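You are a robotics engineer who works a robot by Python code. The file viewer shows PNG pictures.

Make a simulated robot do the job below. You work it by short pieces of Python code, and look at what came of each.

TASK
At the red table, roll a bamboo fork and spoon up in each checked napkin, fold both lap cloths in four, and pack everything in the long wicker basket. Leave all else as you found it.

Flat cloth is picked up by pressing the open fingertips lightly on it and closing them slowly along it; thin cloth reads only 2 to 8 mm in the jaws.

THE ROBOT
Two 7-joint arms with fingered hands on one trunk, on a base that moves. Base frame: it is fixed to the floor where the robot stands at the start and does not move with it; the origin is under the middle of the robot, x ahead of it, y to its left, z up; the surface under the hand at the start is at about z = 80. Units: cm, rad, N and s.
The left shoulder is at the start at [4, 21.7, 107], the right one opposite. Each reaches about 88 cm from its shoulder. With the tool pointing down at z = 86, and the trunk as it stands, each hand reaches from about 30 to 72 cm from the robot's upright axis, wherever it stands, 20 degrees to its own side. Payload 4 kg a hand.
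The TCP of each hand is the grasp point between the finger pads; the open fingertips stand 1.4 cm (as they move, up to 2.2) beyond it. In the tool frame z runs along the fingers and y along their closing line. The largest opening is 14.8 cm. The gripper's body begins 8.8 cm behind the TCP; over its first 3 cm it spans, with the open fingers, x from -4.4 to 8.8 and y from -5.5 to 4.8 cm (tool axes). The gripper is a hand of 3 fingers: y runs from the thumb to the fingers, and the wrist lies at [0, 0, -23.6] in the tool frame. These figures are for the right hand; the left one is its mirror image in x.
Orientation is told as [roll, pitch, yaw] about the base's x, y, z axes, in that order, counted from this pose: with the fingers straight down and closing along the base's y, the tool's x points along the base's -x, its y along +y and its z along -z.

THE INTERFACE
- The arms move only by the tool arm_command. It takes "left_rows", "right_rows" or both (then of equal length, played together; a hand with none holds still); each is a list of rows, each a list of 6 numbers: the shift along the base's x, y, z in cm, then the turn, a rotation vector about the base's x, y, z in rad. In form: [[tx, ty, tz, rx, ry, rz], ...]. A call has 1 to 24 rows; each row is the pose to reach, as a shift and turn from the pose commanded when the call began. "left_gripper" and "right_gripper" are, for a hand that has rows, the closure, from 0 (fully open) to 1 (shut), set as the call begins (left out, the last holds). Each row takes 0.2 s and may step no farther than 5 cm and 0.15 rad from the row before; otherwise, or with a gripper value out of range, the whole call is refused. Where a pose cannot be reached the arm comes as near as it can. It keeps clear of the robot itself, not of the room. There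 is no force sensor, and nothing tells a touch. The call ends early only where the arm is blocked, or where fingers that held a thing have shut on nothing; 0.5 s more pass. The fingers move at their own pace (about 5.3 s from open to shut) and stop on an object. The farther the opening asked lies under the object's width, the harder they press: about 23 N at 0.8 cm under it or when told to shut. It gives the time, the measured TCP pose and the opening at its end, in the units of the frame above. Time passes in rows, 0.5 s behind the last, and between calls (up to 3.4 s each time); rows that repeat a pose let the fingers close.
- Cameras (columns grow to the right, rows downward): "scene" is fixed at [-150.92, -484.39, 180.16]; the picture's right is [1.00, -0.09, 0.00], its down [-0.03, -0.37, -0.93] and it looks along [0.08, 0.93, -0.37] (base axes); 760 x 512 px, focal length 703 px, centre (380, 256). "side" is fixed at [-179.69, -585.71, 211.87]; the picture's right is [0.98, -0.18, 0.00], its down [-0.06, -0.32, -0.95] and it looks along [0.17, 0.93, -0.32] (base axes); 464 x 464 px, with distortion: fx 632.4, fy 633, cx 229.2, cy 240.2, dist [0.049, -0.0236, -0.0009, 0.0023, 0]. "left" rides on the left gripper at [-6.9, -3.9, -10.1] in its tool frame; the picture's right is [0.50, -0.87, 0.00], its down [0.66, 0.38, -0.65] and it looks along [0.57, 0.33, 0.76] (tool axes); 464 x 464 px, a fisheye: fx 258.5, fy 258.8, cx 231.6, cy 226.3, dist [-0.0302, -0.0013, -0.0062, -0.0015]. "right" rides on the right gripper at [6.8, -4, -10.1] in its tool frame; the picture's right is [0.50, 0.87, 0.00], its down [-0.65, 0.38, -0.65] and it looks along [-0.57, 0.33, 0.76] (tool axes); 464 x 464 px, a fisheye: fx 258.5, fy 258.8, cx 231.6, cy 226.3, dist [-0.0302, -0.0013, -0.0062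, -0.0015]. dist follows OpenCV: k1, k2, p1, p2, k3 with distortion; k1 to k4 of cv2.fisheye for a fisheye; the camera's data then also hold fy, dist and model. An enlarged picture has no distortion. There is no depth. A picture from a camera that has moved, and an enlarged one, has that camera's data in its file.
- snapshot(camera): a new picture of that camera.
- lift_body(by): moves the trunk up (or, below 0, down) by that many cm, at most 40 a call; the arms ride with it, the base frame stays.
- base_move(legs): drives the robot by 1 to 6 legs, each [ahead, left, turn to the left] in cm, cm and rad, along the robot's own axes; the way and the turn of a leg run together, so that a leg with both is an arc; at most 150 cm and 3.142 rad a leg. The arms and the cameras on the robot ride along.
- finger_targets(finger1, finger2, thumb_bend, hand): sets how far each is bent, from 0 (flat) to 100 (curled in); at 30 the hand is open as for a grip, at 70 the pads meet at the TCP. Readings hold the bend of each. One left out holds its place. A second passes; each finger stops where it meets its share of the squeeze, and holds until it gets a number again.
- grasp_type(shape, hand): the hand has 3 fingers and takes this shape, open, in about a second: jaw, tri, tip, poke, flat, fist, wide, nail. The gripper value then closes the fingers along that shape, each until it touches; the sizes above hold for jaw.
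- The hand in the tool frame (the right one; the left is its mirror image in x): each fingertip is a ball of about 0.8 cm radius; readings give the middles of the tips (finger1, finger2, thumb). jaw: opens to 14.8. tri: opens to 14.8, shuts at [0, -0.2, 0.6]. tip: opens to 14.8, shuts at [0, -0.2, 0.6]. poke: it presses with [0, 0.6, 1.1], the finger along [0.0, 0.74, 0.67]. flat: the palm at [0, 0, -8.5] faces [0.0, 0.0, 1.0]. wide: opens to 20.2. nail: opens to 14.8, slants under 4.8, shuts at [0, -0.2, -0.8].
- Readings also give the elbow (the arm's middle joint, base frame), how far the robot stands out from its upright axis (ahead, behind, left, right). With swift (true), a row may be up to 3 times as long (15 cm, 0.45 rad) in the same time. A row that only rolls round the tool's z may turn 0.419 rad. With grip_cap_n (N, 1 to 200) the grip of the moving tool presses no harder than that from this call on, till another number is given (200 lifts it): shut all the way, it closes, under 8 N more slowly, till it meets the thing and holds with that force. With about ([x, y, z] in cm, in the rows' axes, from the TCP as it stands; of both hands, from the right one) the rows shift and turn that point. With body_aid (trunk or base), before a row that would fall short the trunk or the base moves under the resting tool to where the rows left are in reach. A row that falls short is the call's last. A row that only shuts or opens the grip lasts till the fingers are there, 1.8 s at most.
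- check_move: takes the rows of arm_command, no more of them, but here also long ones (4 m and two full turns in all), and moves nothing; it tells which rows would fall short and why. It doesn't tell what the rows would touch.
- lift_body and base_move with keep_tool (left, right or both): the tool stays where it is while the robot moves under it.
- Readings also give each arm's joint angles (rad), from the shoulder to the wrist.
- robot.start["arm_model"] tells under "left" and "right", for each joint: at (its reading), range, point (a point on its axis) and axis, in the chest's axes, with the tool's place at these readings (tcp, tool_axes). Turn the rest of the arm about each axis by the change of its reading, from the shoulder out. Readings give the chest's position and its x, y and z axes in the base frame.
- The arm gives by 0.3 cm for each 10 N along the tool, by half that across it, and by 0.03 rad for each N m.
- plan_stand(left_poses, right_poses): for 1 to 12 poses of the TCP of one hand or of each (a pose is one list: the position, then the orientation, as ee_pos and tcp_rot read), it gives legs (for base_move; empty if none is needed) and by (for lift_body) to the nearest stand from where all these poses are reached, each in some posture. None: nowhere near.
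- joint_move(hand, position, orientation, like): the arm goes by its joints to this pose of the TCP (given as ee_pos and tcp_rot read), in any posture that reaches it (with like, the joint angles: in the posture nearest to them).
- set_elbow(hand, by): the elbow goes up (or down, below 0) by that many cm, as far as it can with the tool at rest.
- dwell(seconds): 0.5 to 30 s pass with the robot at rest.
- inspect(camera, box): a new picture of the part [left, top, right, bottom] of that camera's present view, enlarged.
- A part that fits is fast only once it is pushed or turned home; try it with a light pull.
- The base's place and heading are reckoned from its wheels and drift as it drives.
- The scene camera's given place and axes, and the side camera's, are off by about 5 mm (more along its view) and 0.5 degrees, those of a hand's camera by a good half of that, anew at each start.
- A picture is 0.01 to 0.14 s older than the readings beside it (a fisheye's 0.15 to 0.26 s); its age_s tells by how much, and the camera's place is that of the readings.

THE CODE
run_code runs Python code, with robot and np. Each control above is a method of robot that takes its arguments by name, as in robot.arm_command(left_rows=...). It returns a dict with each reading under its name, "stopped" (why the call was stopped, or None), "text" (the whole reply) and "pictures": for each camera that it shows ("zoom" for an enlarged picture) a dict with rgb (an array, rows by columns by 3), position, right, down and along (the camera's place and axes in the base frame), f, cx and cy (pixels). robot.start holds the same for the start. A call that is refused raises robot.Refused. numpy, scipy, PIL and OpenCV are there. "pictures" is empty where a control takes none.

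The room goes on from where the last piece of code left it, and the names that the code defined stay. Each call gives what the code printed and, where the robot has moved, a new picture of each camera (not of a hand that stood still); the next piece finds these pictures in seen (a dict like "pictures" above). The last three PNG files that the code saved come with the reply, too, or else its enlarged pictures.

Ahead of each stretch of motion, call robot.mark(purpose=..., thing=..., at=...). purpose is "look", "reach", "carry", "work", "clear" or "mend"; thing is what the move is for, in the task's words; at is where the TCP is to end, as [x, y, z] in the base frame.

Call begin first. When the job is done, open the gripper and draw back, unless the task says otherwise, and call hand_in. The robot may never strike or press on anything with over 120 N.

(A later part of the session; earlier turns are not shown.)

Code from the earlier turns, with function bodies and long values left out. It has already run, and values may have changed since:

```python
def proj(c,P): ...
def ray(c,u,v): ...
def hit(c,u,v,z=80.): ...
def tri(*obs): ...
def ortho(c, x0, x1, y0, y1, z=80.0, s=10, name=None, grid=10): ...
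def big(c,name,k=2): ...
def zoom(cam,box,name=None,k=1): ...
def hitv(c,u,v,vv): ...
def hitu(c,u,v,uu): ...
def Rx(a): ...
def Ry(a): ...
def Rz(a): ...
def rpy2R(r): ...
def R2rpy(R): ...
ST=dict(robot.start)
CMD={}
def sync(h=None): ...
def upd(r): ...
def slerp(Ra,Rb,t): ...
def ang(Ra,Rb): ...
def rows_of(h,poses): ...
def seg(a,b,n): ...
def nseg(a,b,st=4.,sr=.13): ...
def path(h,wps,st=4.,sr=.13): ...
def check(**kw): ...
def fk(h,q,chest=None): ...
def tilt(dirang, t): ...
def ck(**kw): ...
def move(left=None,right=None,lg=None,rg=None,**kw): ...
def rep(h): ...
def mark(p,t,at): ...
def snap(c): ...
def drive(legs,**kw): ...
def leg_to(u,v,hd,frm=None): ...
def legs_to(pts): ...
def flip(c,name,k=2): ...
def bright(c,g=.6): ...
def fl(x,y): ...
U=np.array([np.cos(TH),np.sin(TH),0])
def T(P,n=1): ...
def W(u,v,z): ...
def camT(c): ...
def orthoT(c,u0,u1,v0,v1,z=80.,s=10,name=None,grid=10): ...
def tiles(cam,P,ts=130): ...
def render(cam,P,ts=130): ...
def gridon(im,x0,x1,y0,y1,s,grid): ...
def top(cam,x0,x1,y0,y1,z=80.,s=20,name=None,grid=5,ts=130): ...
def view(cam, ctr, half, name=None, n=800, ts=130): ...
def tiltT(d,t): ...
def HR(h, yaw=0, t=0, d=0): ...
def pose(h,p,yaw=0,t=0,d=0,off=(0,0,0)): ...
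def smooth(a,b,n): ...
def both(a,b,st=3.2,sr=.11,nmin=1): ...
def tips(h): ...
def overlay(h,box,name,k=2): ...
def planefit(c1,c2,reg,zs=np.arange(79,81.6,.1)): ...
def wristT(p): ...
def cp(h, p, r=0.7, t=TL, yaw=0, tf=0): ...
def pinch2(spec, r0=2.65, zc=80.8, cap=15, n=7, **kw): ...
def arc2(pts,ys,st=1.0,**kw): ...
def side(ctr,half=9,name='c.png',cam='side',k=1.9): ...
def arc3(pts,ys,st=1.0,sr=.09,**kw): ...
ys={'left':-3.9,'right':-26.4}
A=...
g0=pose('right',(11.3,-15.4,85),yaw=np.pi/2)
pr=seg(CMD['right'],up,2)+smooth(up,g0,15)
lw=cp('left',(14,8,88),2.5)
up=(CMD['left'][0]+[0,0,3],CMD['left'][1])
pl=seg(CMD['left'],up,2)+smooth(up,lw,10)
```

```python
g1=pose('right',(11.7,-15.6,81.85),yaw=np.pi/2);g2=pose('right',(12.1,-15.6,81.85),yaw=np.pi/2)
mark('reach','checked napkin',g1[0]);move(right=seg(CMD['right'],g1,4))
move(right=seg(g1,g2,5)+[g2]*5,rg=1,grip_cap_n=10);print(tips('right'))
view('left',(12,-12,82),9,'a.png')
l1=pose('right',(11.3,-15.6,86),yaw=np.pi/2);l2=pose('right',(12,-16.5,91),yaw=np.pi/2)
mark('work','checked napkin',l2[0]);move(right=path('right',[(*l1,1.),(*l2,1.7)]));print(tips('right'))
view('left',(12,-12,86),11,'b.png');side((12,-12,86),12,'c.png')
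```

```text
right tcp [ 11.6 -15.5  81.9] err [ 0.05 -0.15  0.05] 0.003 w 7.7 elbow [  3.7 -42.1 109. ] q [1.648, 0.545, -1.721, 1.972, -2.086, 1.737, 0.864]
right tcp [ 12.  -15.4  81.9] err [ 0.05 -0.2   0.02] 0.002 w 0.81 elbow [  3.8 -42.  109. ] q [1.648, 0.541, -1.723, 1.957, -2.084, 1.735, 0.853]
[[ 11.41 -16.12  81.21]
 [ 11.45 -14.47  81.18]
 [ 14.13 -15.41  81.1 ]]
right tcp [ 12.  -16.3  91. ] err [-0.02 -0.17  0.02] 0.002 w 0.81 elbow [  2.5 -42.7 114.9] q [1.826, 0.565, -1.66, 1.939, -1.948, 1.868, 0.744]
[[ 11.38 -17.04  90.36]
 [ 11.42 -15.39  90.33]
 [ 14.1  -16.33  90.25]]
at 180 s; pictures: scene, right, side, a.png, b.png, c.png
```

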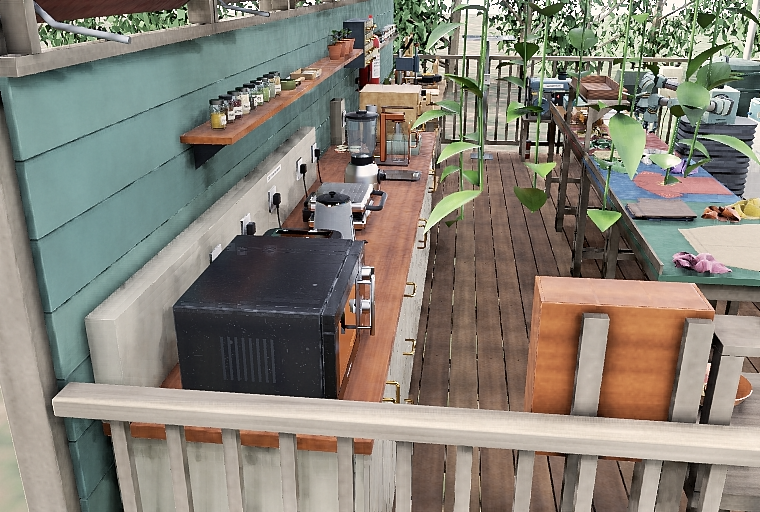

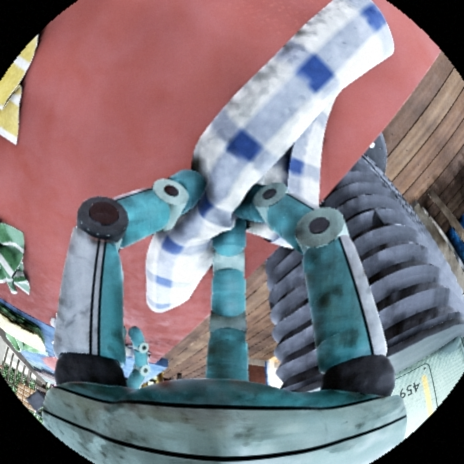

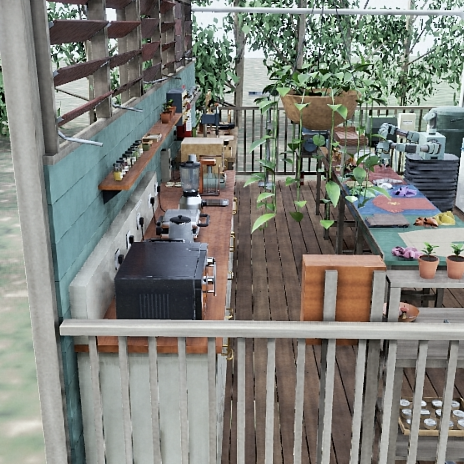

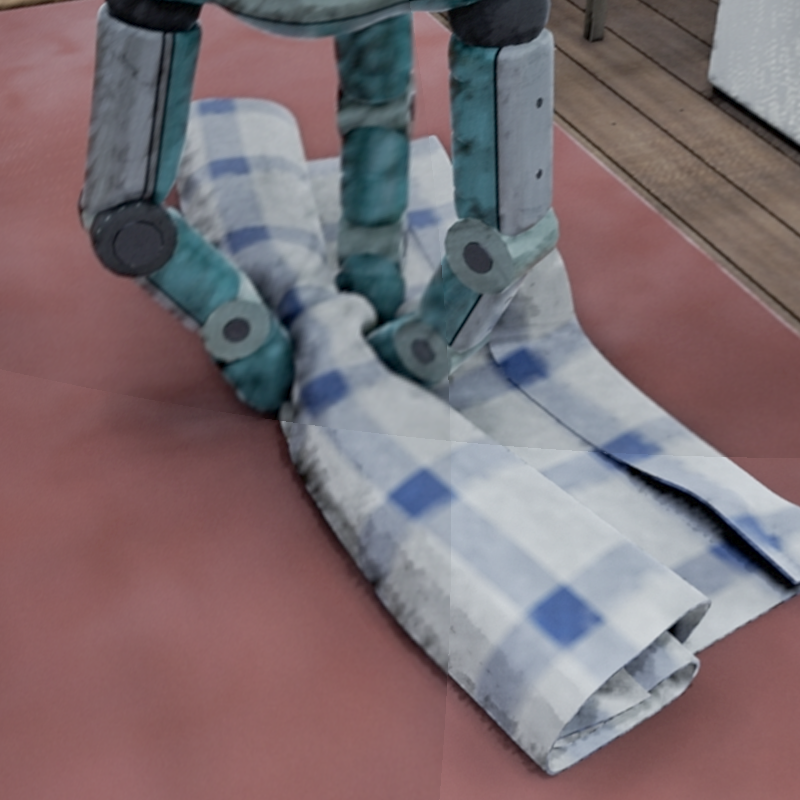

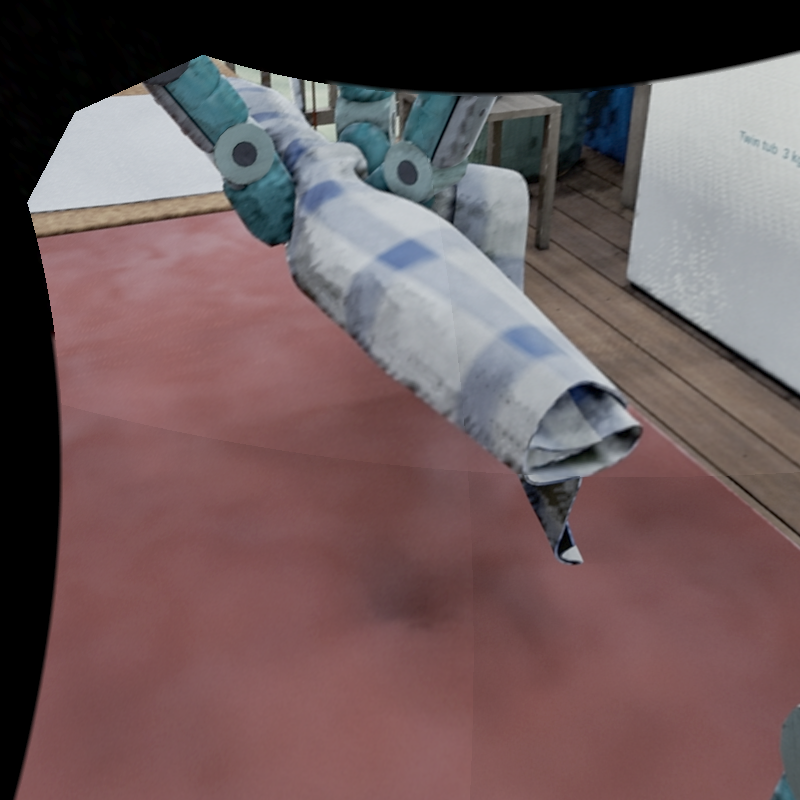

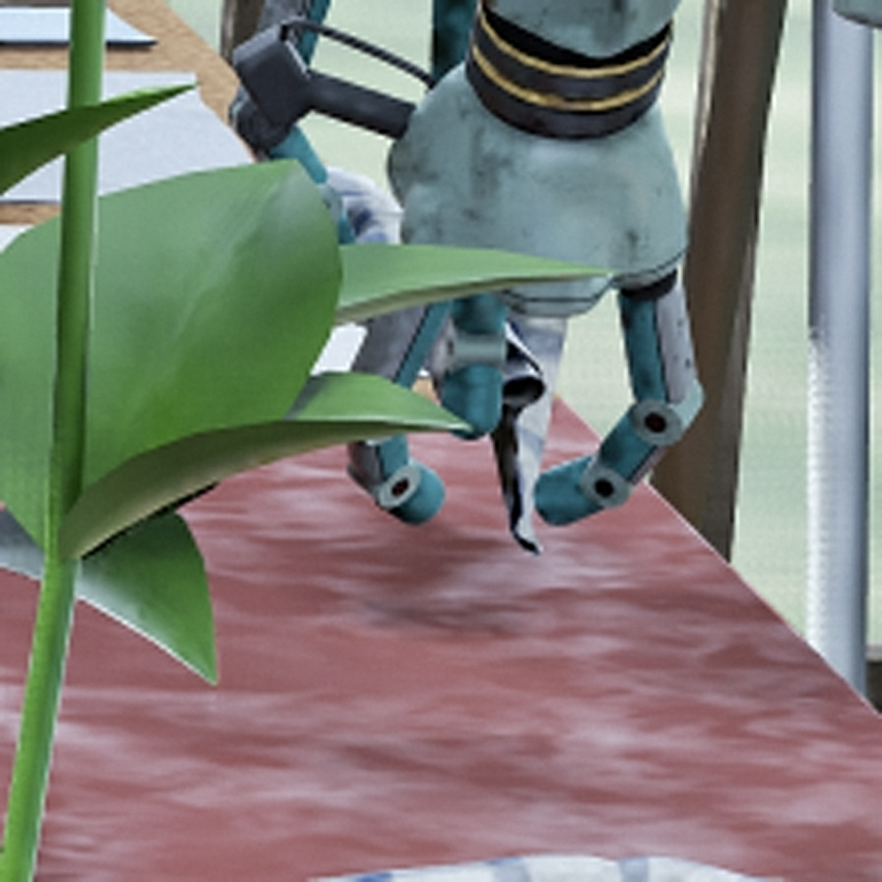

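```python
c1=pose('right',(16,-26,91),yaw=np.pi)
pr=smooth(CMD['right'],c1,15)
for w in [(16,-28,88.5),(16,-31.5,85.3),(16,-35,83.2),(16,-37.3,82.5),(16,-38.7,82.15)]:
    b=pose('right',w,yaw=np.pi);pr+=seg(pr[-1],b,nseg(pr[-1],b,1.3))
print(ck(right=[c1,pr[-1]]))
mark('work','checked napkin',pr[-1][0]);move(right=pr[:15]);move(right=pr[15:]);print(tips('right'))
top('right',0,32,-50,-24,z=81,s=28,name='a.png',grid=2);side((16,-38,82),16,'b.png');view('left',(16,-38,82),16,'c.png')
```

```text
['every row is in reach']
right tcp [ 16.  -25.9  91. ] err [-0.   -0.1  -0.01] 0.007 w 0.81 elbow [ -1.6 -47.6 117. ] q [1.953, 0.724, -1.883, 1.805, -1.843, 1.754, -1.117]
right tcp [ 15.9 -38.6  82.2] err [ 0.03 -0.11  0.01] 0.008 w 0.81 elbow [ -6.7 -54.  111.6] q [1.829, 0.97, -1.988, 1.742, -1.934, 1.611, -1.349]
[[ 16.66 -39.19  81.49]
 [ 15.2  -39.2   81.45]
 [ 15.94 -36.48  81.4 ]]
at 187 s; pictures: scene, right, side, a.png, b.png, c.png
```

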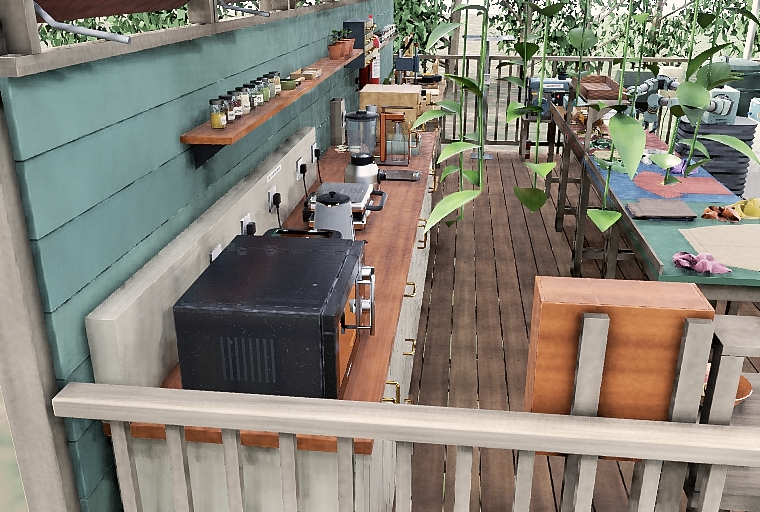

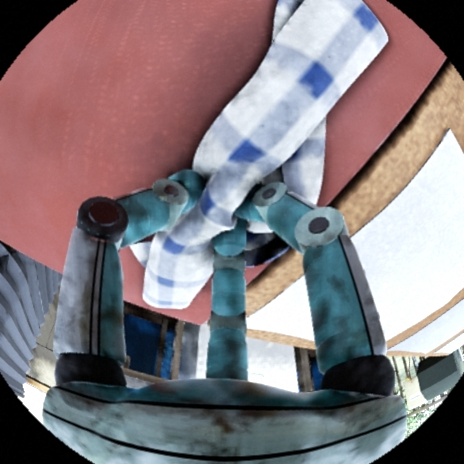

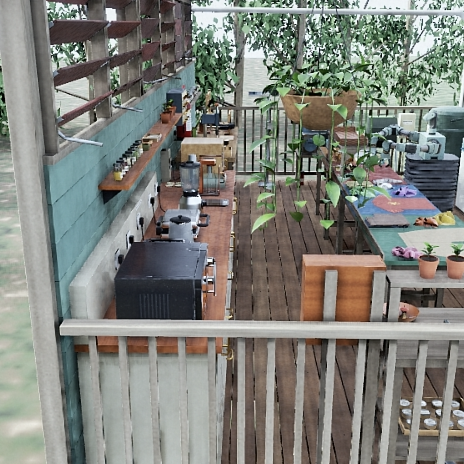

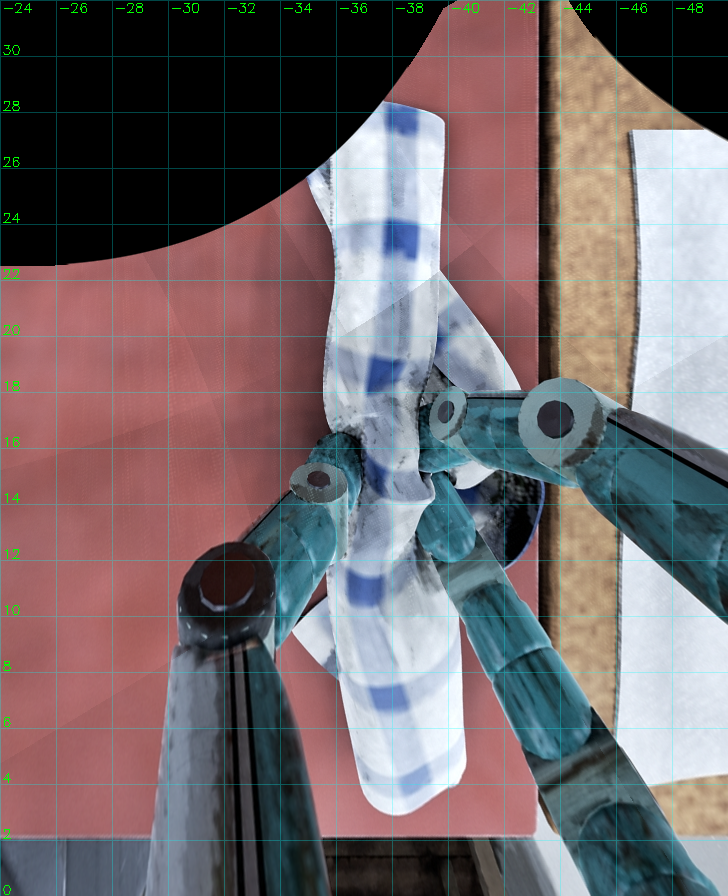

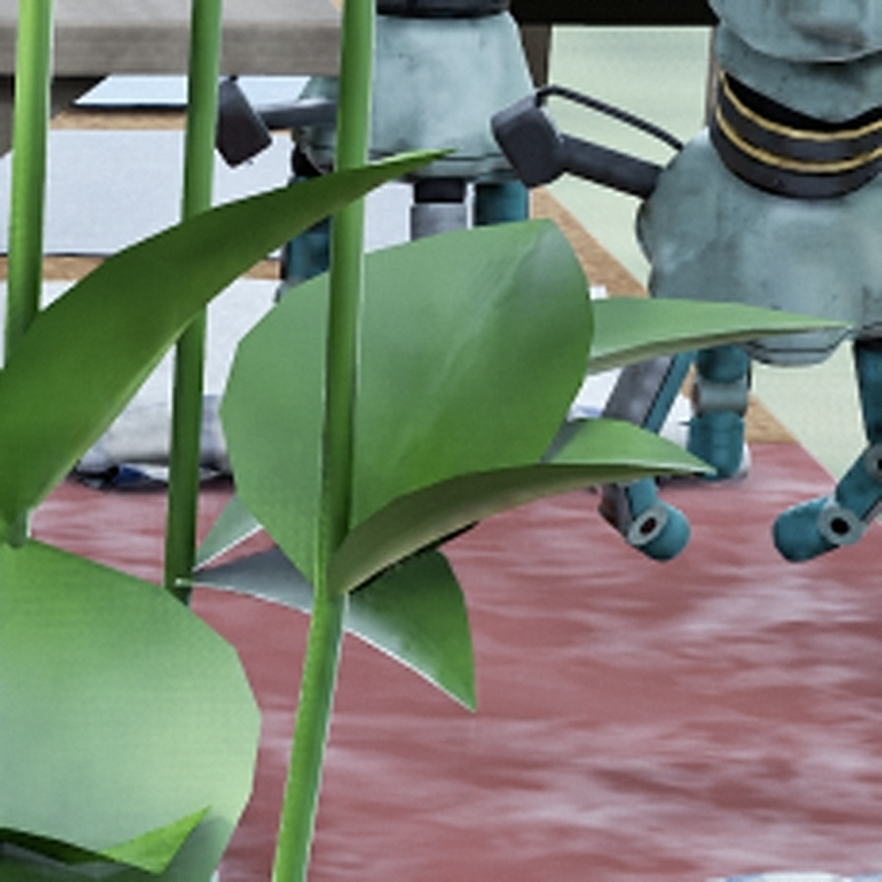

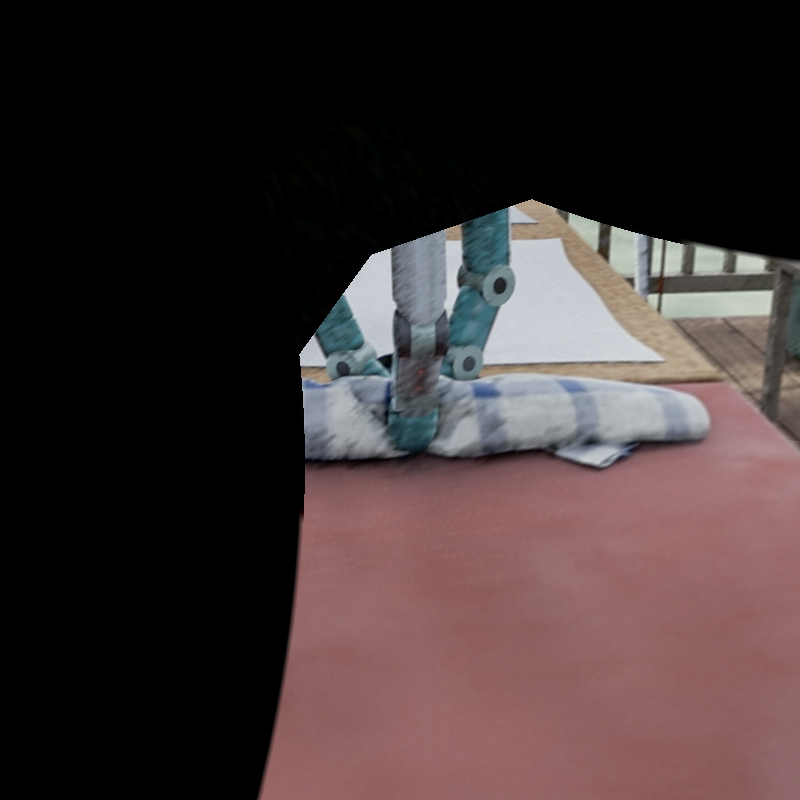

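```python
c2=pose('right',(16,-38.7,82.1),yaw=np.pi)
mark('clear','checked napkin',c2[0]+[0,0,5]);move(right=[c2]*6,rg=.55)
up=pose('right',(15,-38,87),yaw=np.pi)
move(right=path('right',[(c2[0]+[0,0,3],None,1.),(*up,2)]))
top('right',0,32,-50,-24,z=81,s=28,name='a.png',grid=2);view('right',(15,-38,81),12,'b.png')
```

```text
right tcp [ 15.9 -38.6  82.2] err [ 0.03 -0.12  0.05] 0.008 w 6.7 elbow [ -6.7 -54.  111.6] q [1.829, 0.969, -1.988, 1.742, -1.934, 1.611, -1.349]
right tcp [ 15.  -37.9  87. ] err [ 0.03 -0.11 -0.02] 0.008 w 6.72 elbow [ -7.6 -54.2 113.9] q [1.937, 0.979, -1.977, 1.789, -1.918, 1.721, -1.37]
at 191 s; pictures: scene, right, side, a.png, b.png
```

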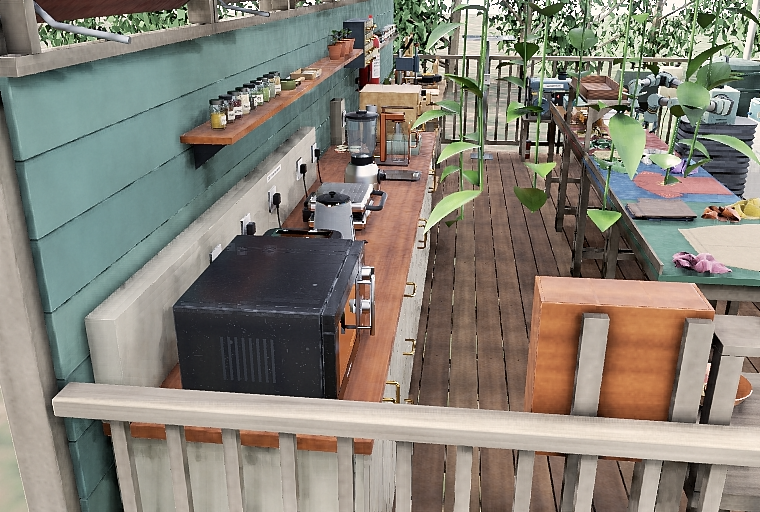

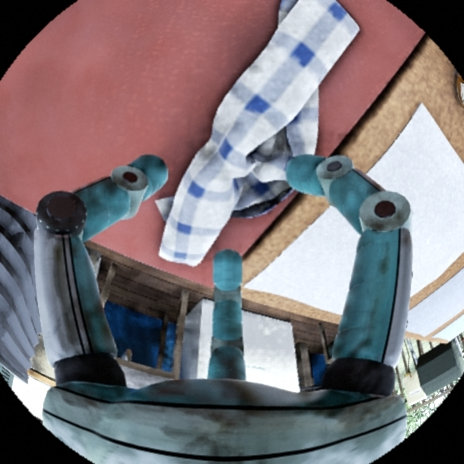

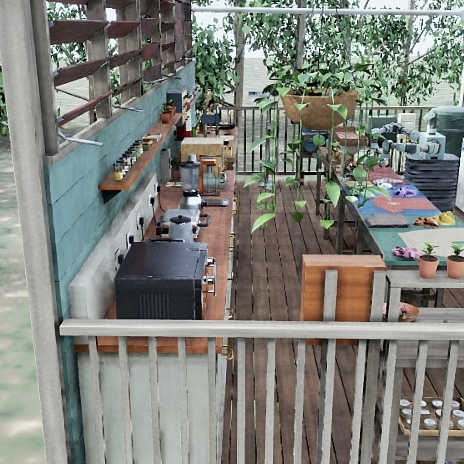

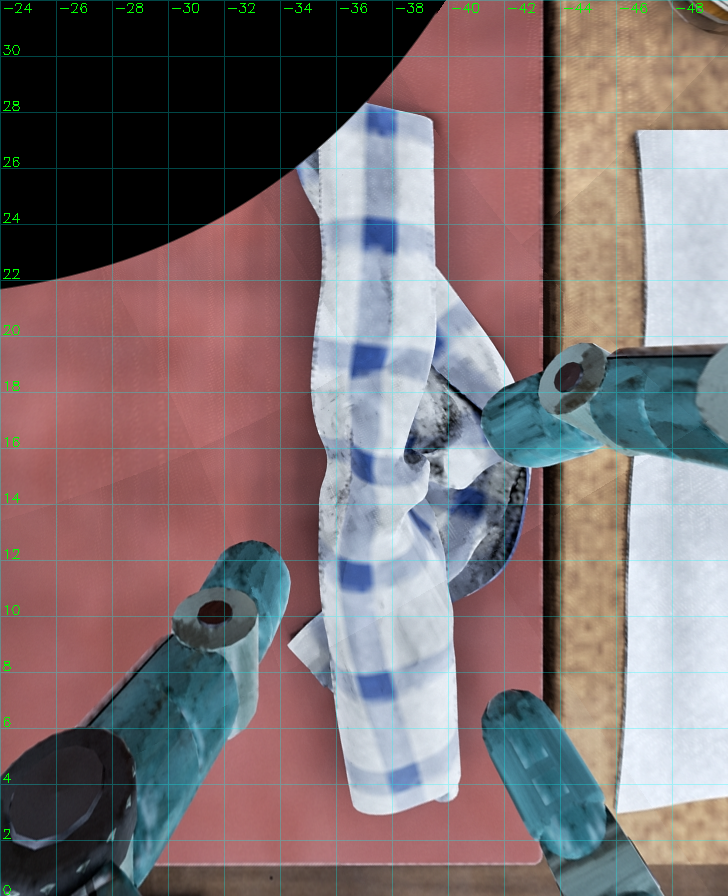

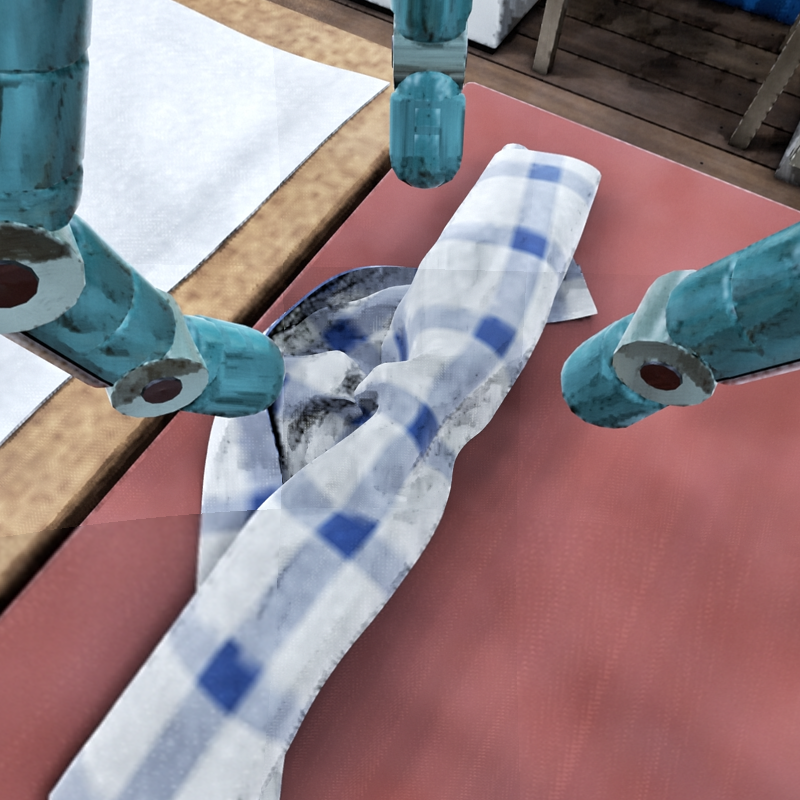

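```python
g1=pose('right',(16,-38.2,82.0),yaw=np.pi)
mark('mend','checked napkin',g1[0]);move(right=seg(CMD['right'],g1,5),rg=.6);print(tips('right'),ST['right_bend'])
r=upd(robot.finger_targets(thumb_bend=73,hand='right'));print(tips('right'),ST['right_bend'],ST['right_width'],r['text'][:300])
top('right',0,32,-50,-24,z=81,s=28,name='a.png',grid=2)
```

```text
right tcp [ 15.9 -38.1  82. ] err [ 0.03 -0.13 -0.04] 0.009 w 5.99 elbow [ -6.5 -53.7 111.9] q [1.84, 0.956, -2.009, 1.749, -1.922, 1.59, -1.326]
[[ 19.24 -39.94  81.33]
 [ 12.75 -40.03  81.41]
 [ 15.92 -34.23  81.37]] [54.0, 54.0, 54.0]
[[ 19.23 -39.95  81.34]
 [ 12.74 -40.06  81.37]
 [ 15.9  -36.36  81.26]] [54.0, 54.0, 66.0] 3.32 clock: 193.7
left_ee_pos: [56.89, -43.28, 89.09]
left_tcp_rot: [-0.494, 0.003, 2.918]
left_width: 3.43
left_shape: jaw
left_bend: [61.0, 61.0, 61.0]
left_fingertips: [[-2.17, 1.2, 0.51], [2.21, 1.23, 0.64], [0.07, -2.52, 0.61]]
left_joint angles: [1.723, 0.827, -1.681, 1.957, -1.607, 1.283, -0.846]
at 194 s; pictures: scene, right, side, a.png
```

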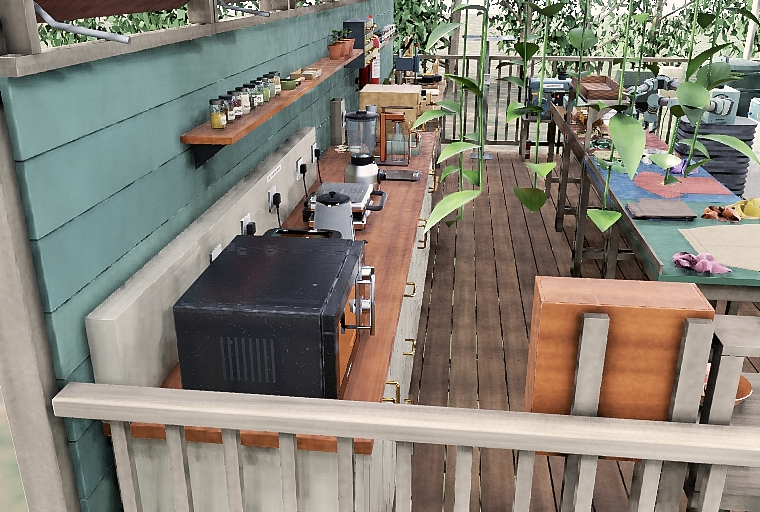

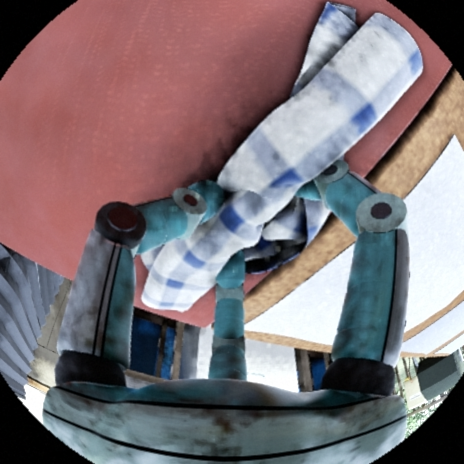

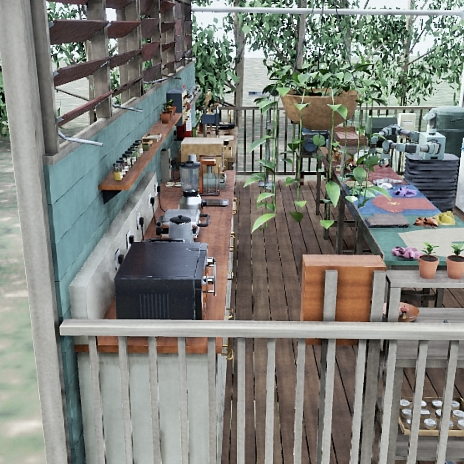

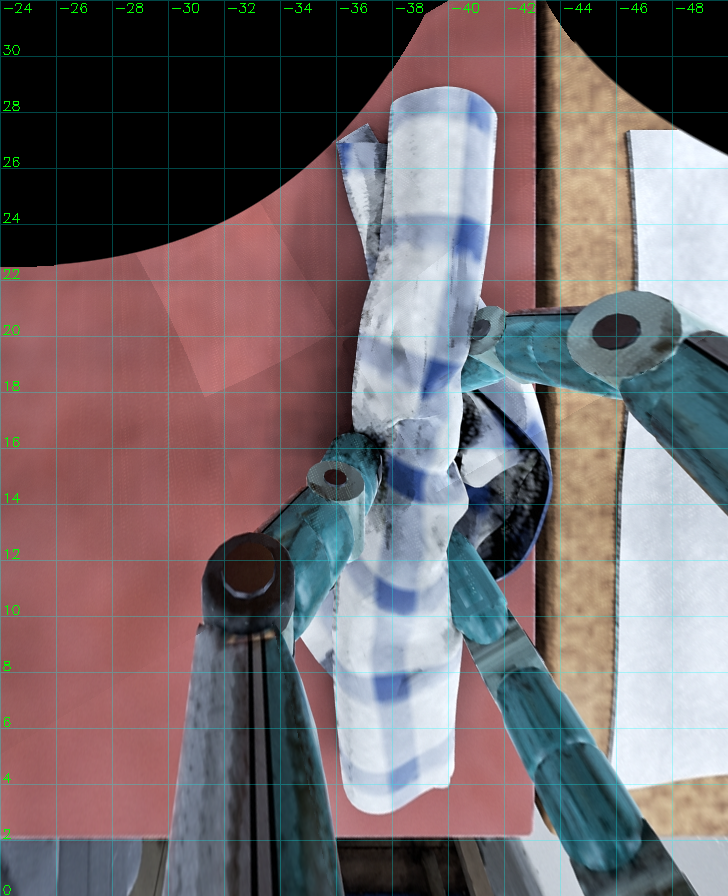

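```python
l1=pose('right',(16,-37.5,86),yaw=np.pi);l2=pose('right',(16,-26,91),yaw=np.pi)
mark('mend','checked napkin',l2[0]);move(right=path('right',[(*l1,1.),(*l2,2)]));print(tips('right'))
side((16,-26,86),16,'b.png');view('left',(16,-26,86),16,'c.png');big(snap('right'),'a.png')
```

```text
right tcp [ 16.  -25.9  91. ] err [-0.03 -0.12  0.05] 0.007 w 2.73 elbow [ -1.6 -47.6 117.1] q [1.957, 0.723, -1.885, 1.803, -1.84, 1.754, -1.119]
[[ 19.27 -28.19  90.43]
 [ 12.75 -28.29  90.41]
 [ 15.96 -25.61  90.65]]
at 200 s; pictures: scene, right, side, b.png, c.png, a.png
```

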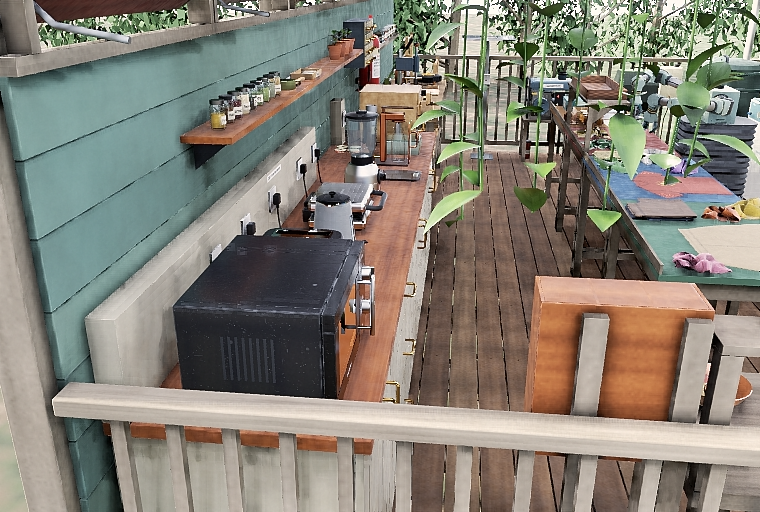

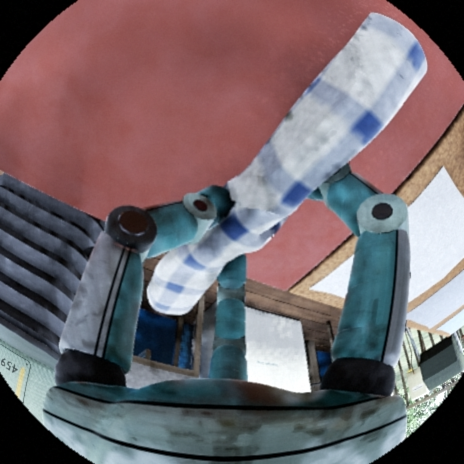

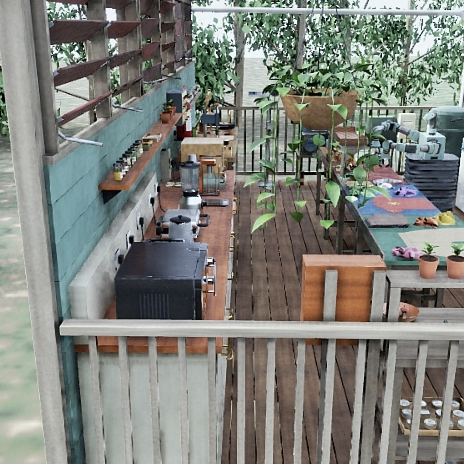

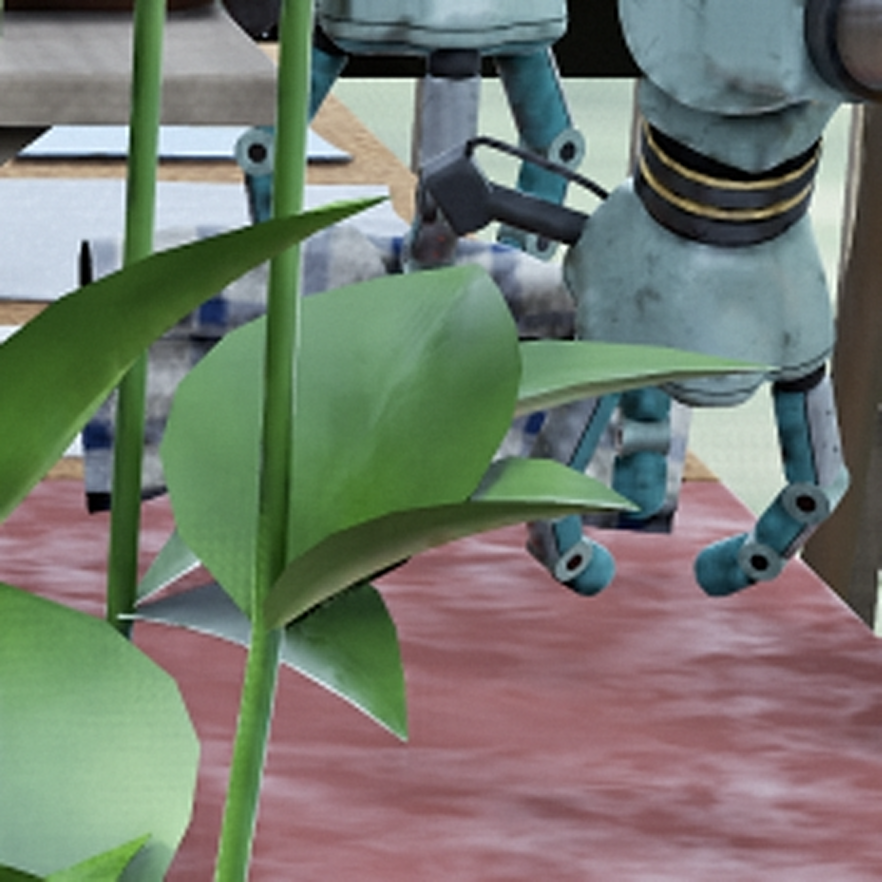

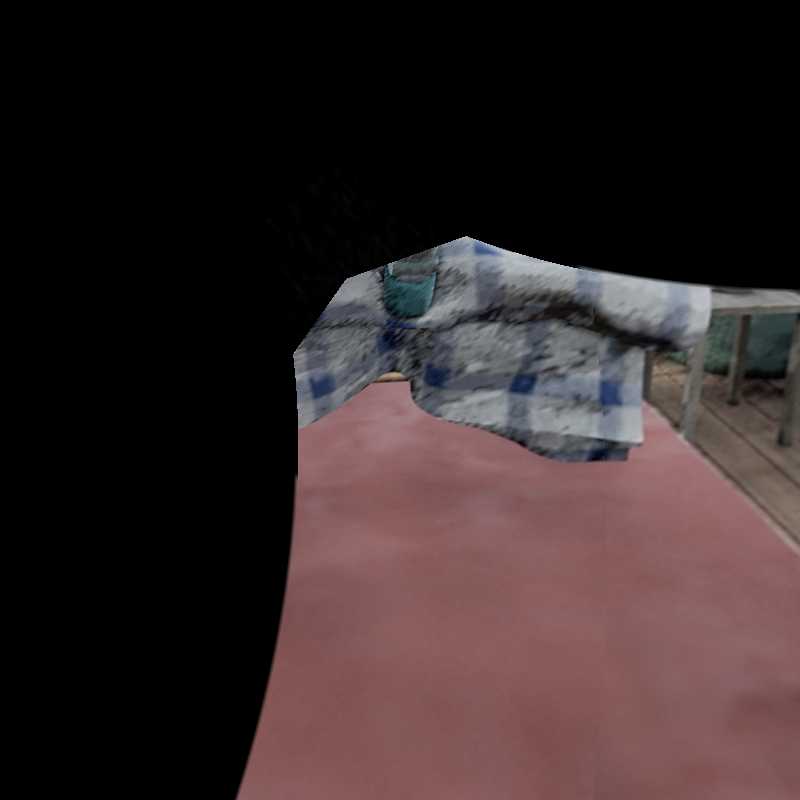

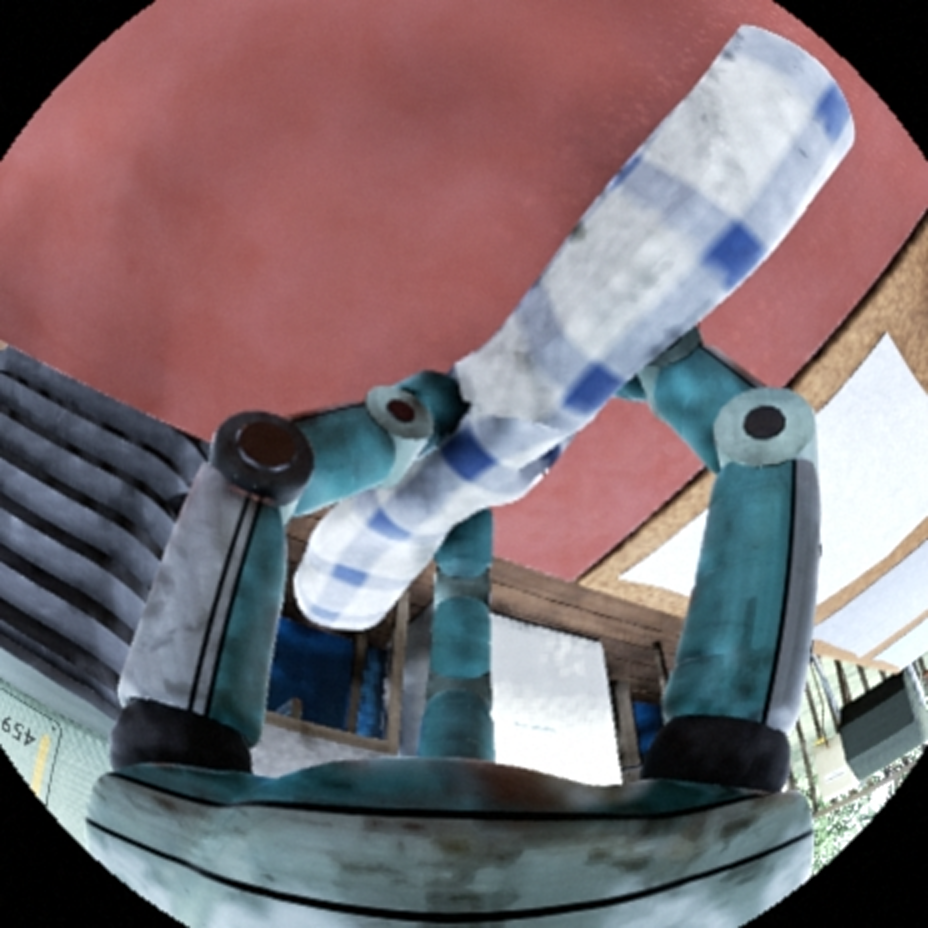

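```python
pr=path('right',[(*pose('right',w,yaw=np.pi),1.2) for w in [(16,-27,88.5),(16,-29.5,85.5),(16,-32,83.6),(16,-35,82.7),(16,-37.6,82.3)]])
mark('mend','checked napkin',pr[-1][0]);move(right=pr);print(tips('right'))
top('right',0,32,-50,-24,z=81,s=28,name='a.png',grid=2);view('left',(16,-38,82),16,'c.png')
```

```text
right tcp [ 16.  -37.5  82.3] err [-0.   -0.12  0.03] 0.007 w 2.73 elbow [ -6.2 -53.6 111.8] q [1.831, 0.951, -1.984, 1.756, -1.932, 1.611, -1.319]
[[ 19.26 -39.69  81.71]
 [ 12.7  -39.74  81.7 ]
 [ 16.01 -36.95  81.81]]
at 206 s; pictures: scene, right, side, a.png, c.png
```

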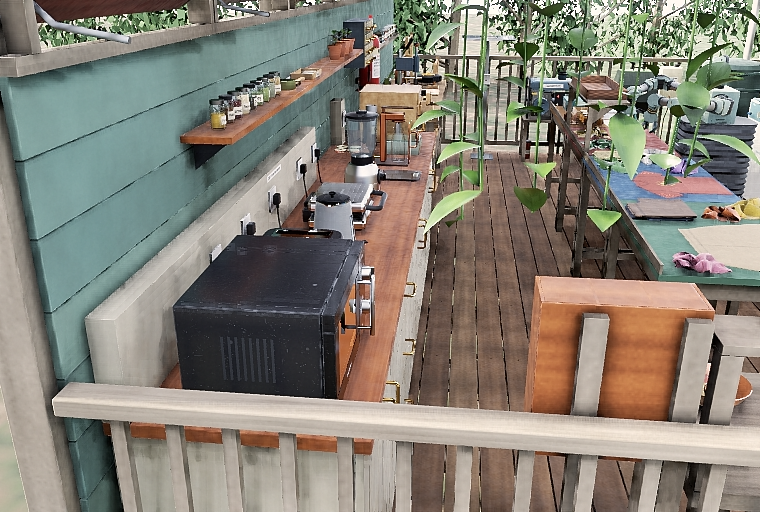

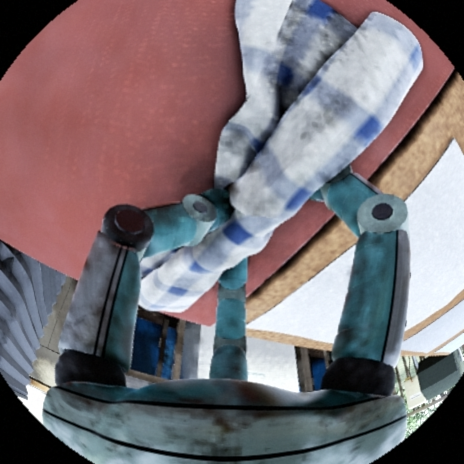

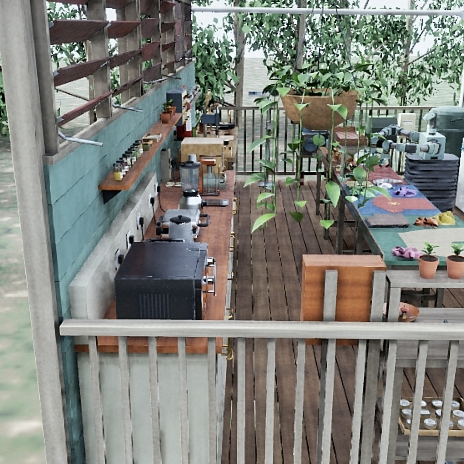

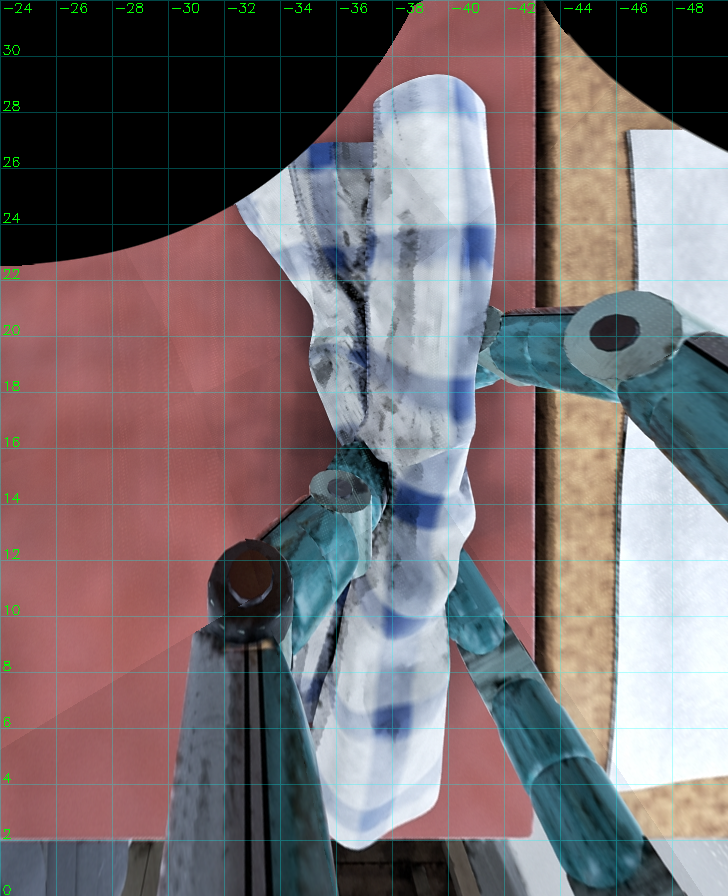

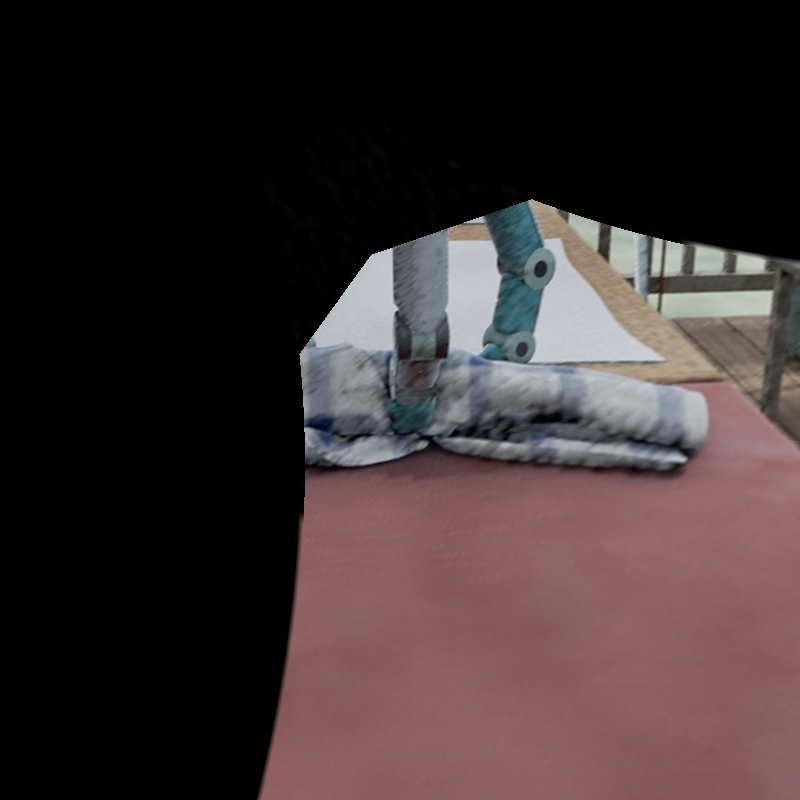

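```python
def yawpath(h,pa,pb,ya,yb,ta,tb,n,d=np.pi/2,off=(0,0,0),ease=True):
    out=[]
    for i in range(1,n+1):
        s=i/n
        if ease: s=.6*s+.4*(3*s*s-2*s**3)
        out.append(pose(h,np.array(pa)+(np.array(pb)-np.array(pa))*s,ya+(yb-ya)*s,ta+(tb-ta)*s,d,off))
    return out
CORE=(0,.9,.5)
HP=(17,0,94)
p_now=T(CMD['right'][0]+CMD['right'][1]@np.array(CORE),2);print(p_now)
prA=yawpath('right',p_now,(16,-36,88),np.pi,np.pi,0,0,5,off=CORE)+yawpath('right',(16,-36,88),(17,-18,93),np.pi,0.,0,0,26,off=CORE)+yawpath('right',(17,-18,93),HP,0,0,0,1.4,12,off=CORE)
print(ck(right=prA[4::3]+[prA[-1]]))
BOFF=(0,-.8,.5)
Bpre=pose('left',(17,7,95.2),np.pi,1.4,np.pi/2,off=BOFF);Bin=pose('left',HP,np.pi,1.4,np.pi/2,off=BOFF)
print(ck(left=smooth(CMD['left'],Bpre,10)+[Bin]))
print(ck(left=[Bpre]*14+[Bin],right=prA[4::3]+[prA[-1]]*2))
```

```text
[ 16.  -38.5  81.8]
['every row is in reach']
['every row is in reach']
['every row is in reach']
at 206 s; pictures: scene, side
```

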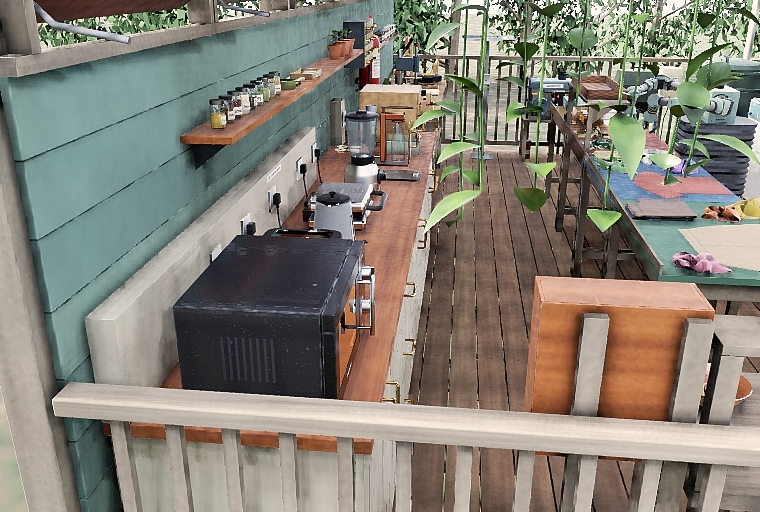

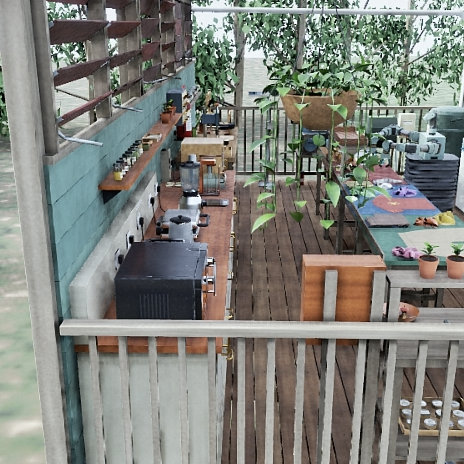

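```python
HP=(17,-1,101)
prA=yawpath('right',p_now,(16,-36,88),np.pi,np.pi,0,0,5,off=CORE)+yawpath('right',(16,-36,88),(16,-17,97),np.pi,0.,0,0,26,off=CORE)+yawpath('right',(16,-17,97),(17,-7,100),0,0,0,.8,7,off=CORE)
Bmid=pose('left',(17,12,100),np.pi,1.0,np.pi/2,off=BOFF)
pl=[CMD['left']]*18+smooth(CMD['left'],Bmid,len(prA)-18)
mark('work','checked napkin',prA[-1][0]);move(right=prA,left=pl,lg=.58)
print(tips('right'))
view('left',(17,-7,98),15,'c.png');big(snap('right'),'a.png');side((17,0,98),25,'b.png')
```

```text
left tcp [17.  13.  99.6] err [-0.07 -0.15  0.01] 0.008 w 6.21 elbow [ -6.   47.9 107.5] q [1.576, 1.044, -1.398, 1.712, -1.112, 1.33, -1.372]
right tcp [17.  -7.8 99.7] err [-0.01 -0.17 -0.  ] 0.004 w 2.67 elbow [  2.1 -44.7 103.2] q [1.401, 0.616, -0.995, 1.754, -1.74, 1.607, 2.199]
[[ 13.68  -5.84 100.87]
 [ 20.26  -5.8  100.85]
 [ 17.01  -7.82  99.17]]
at 216 s; pictures: scene, right, left, side, c.png, a.png, b.png
```

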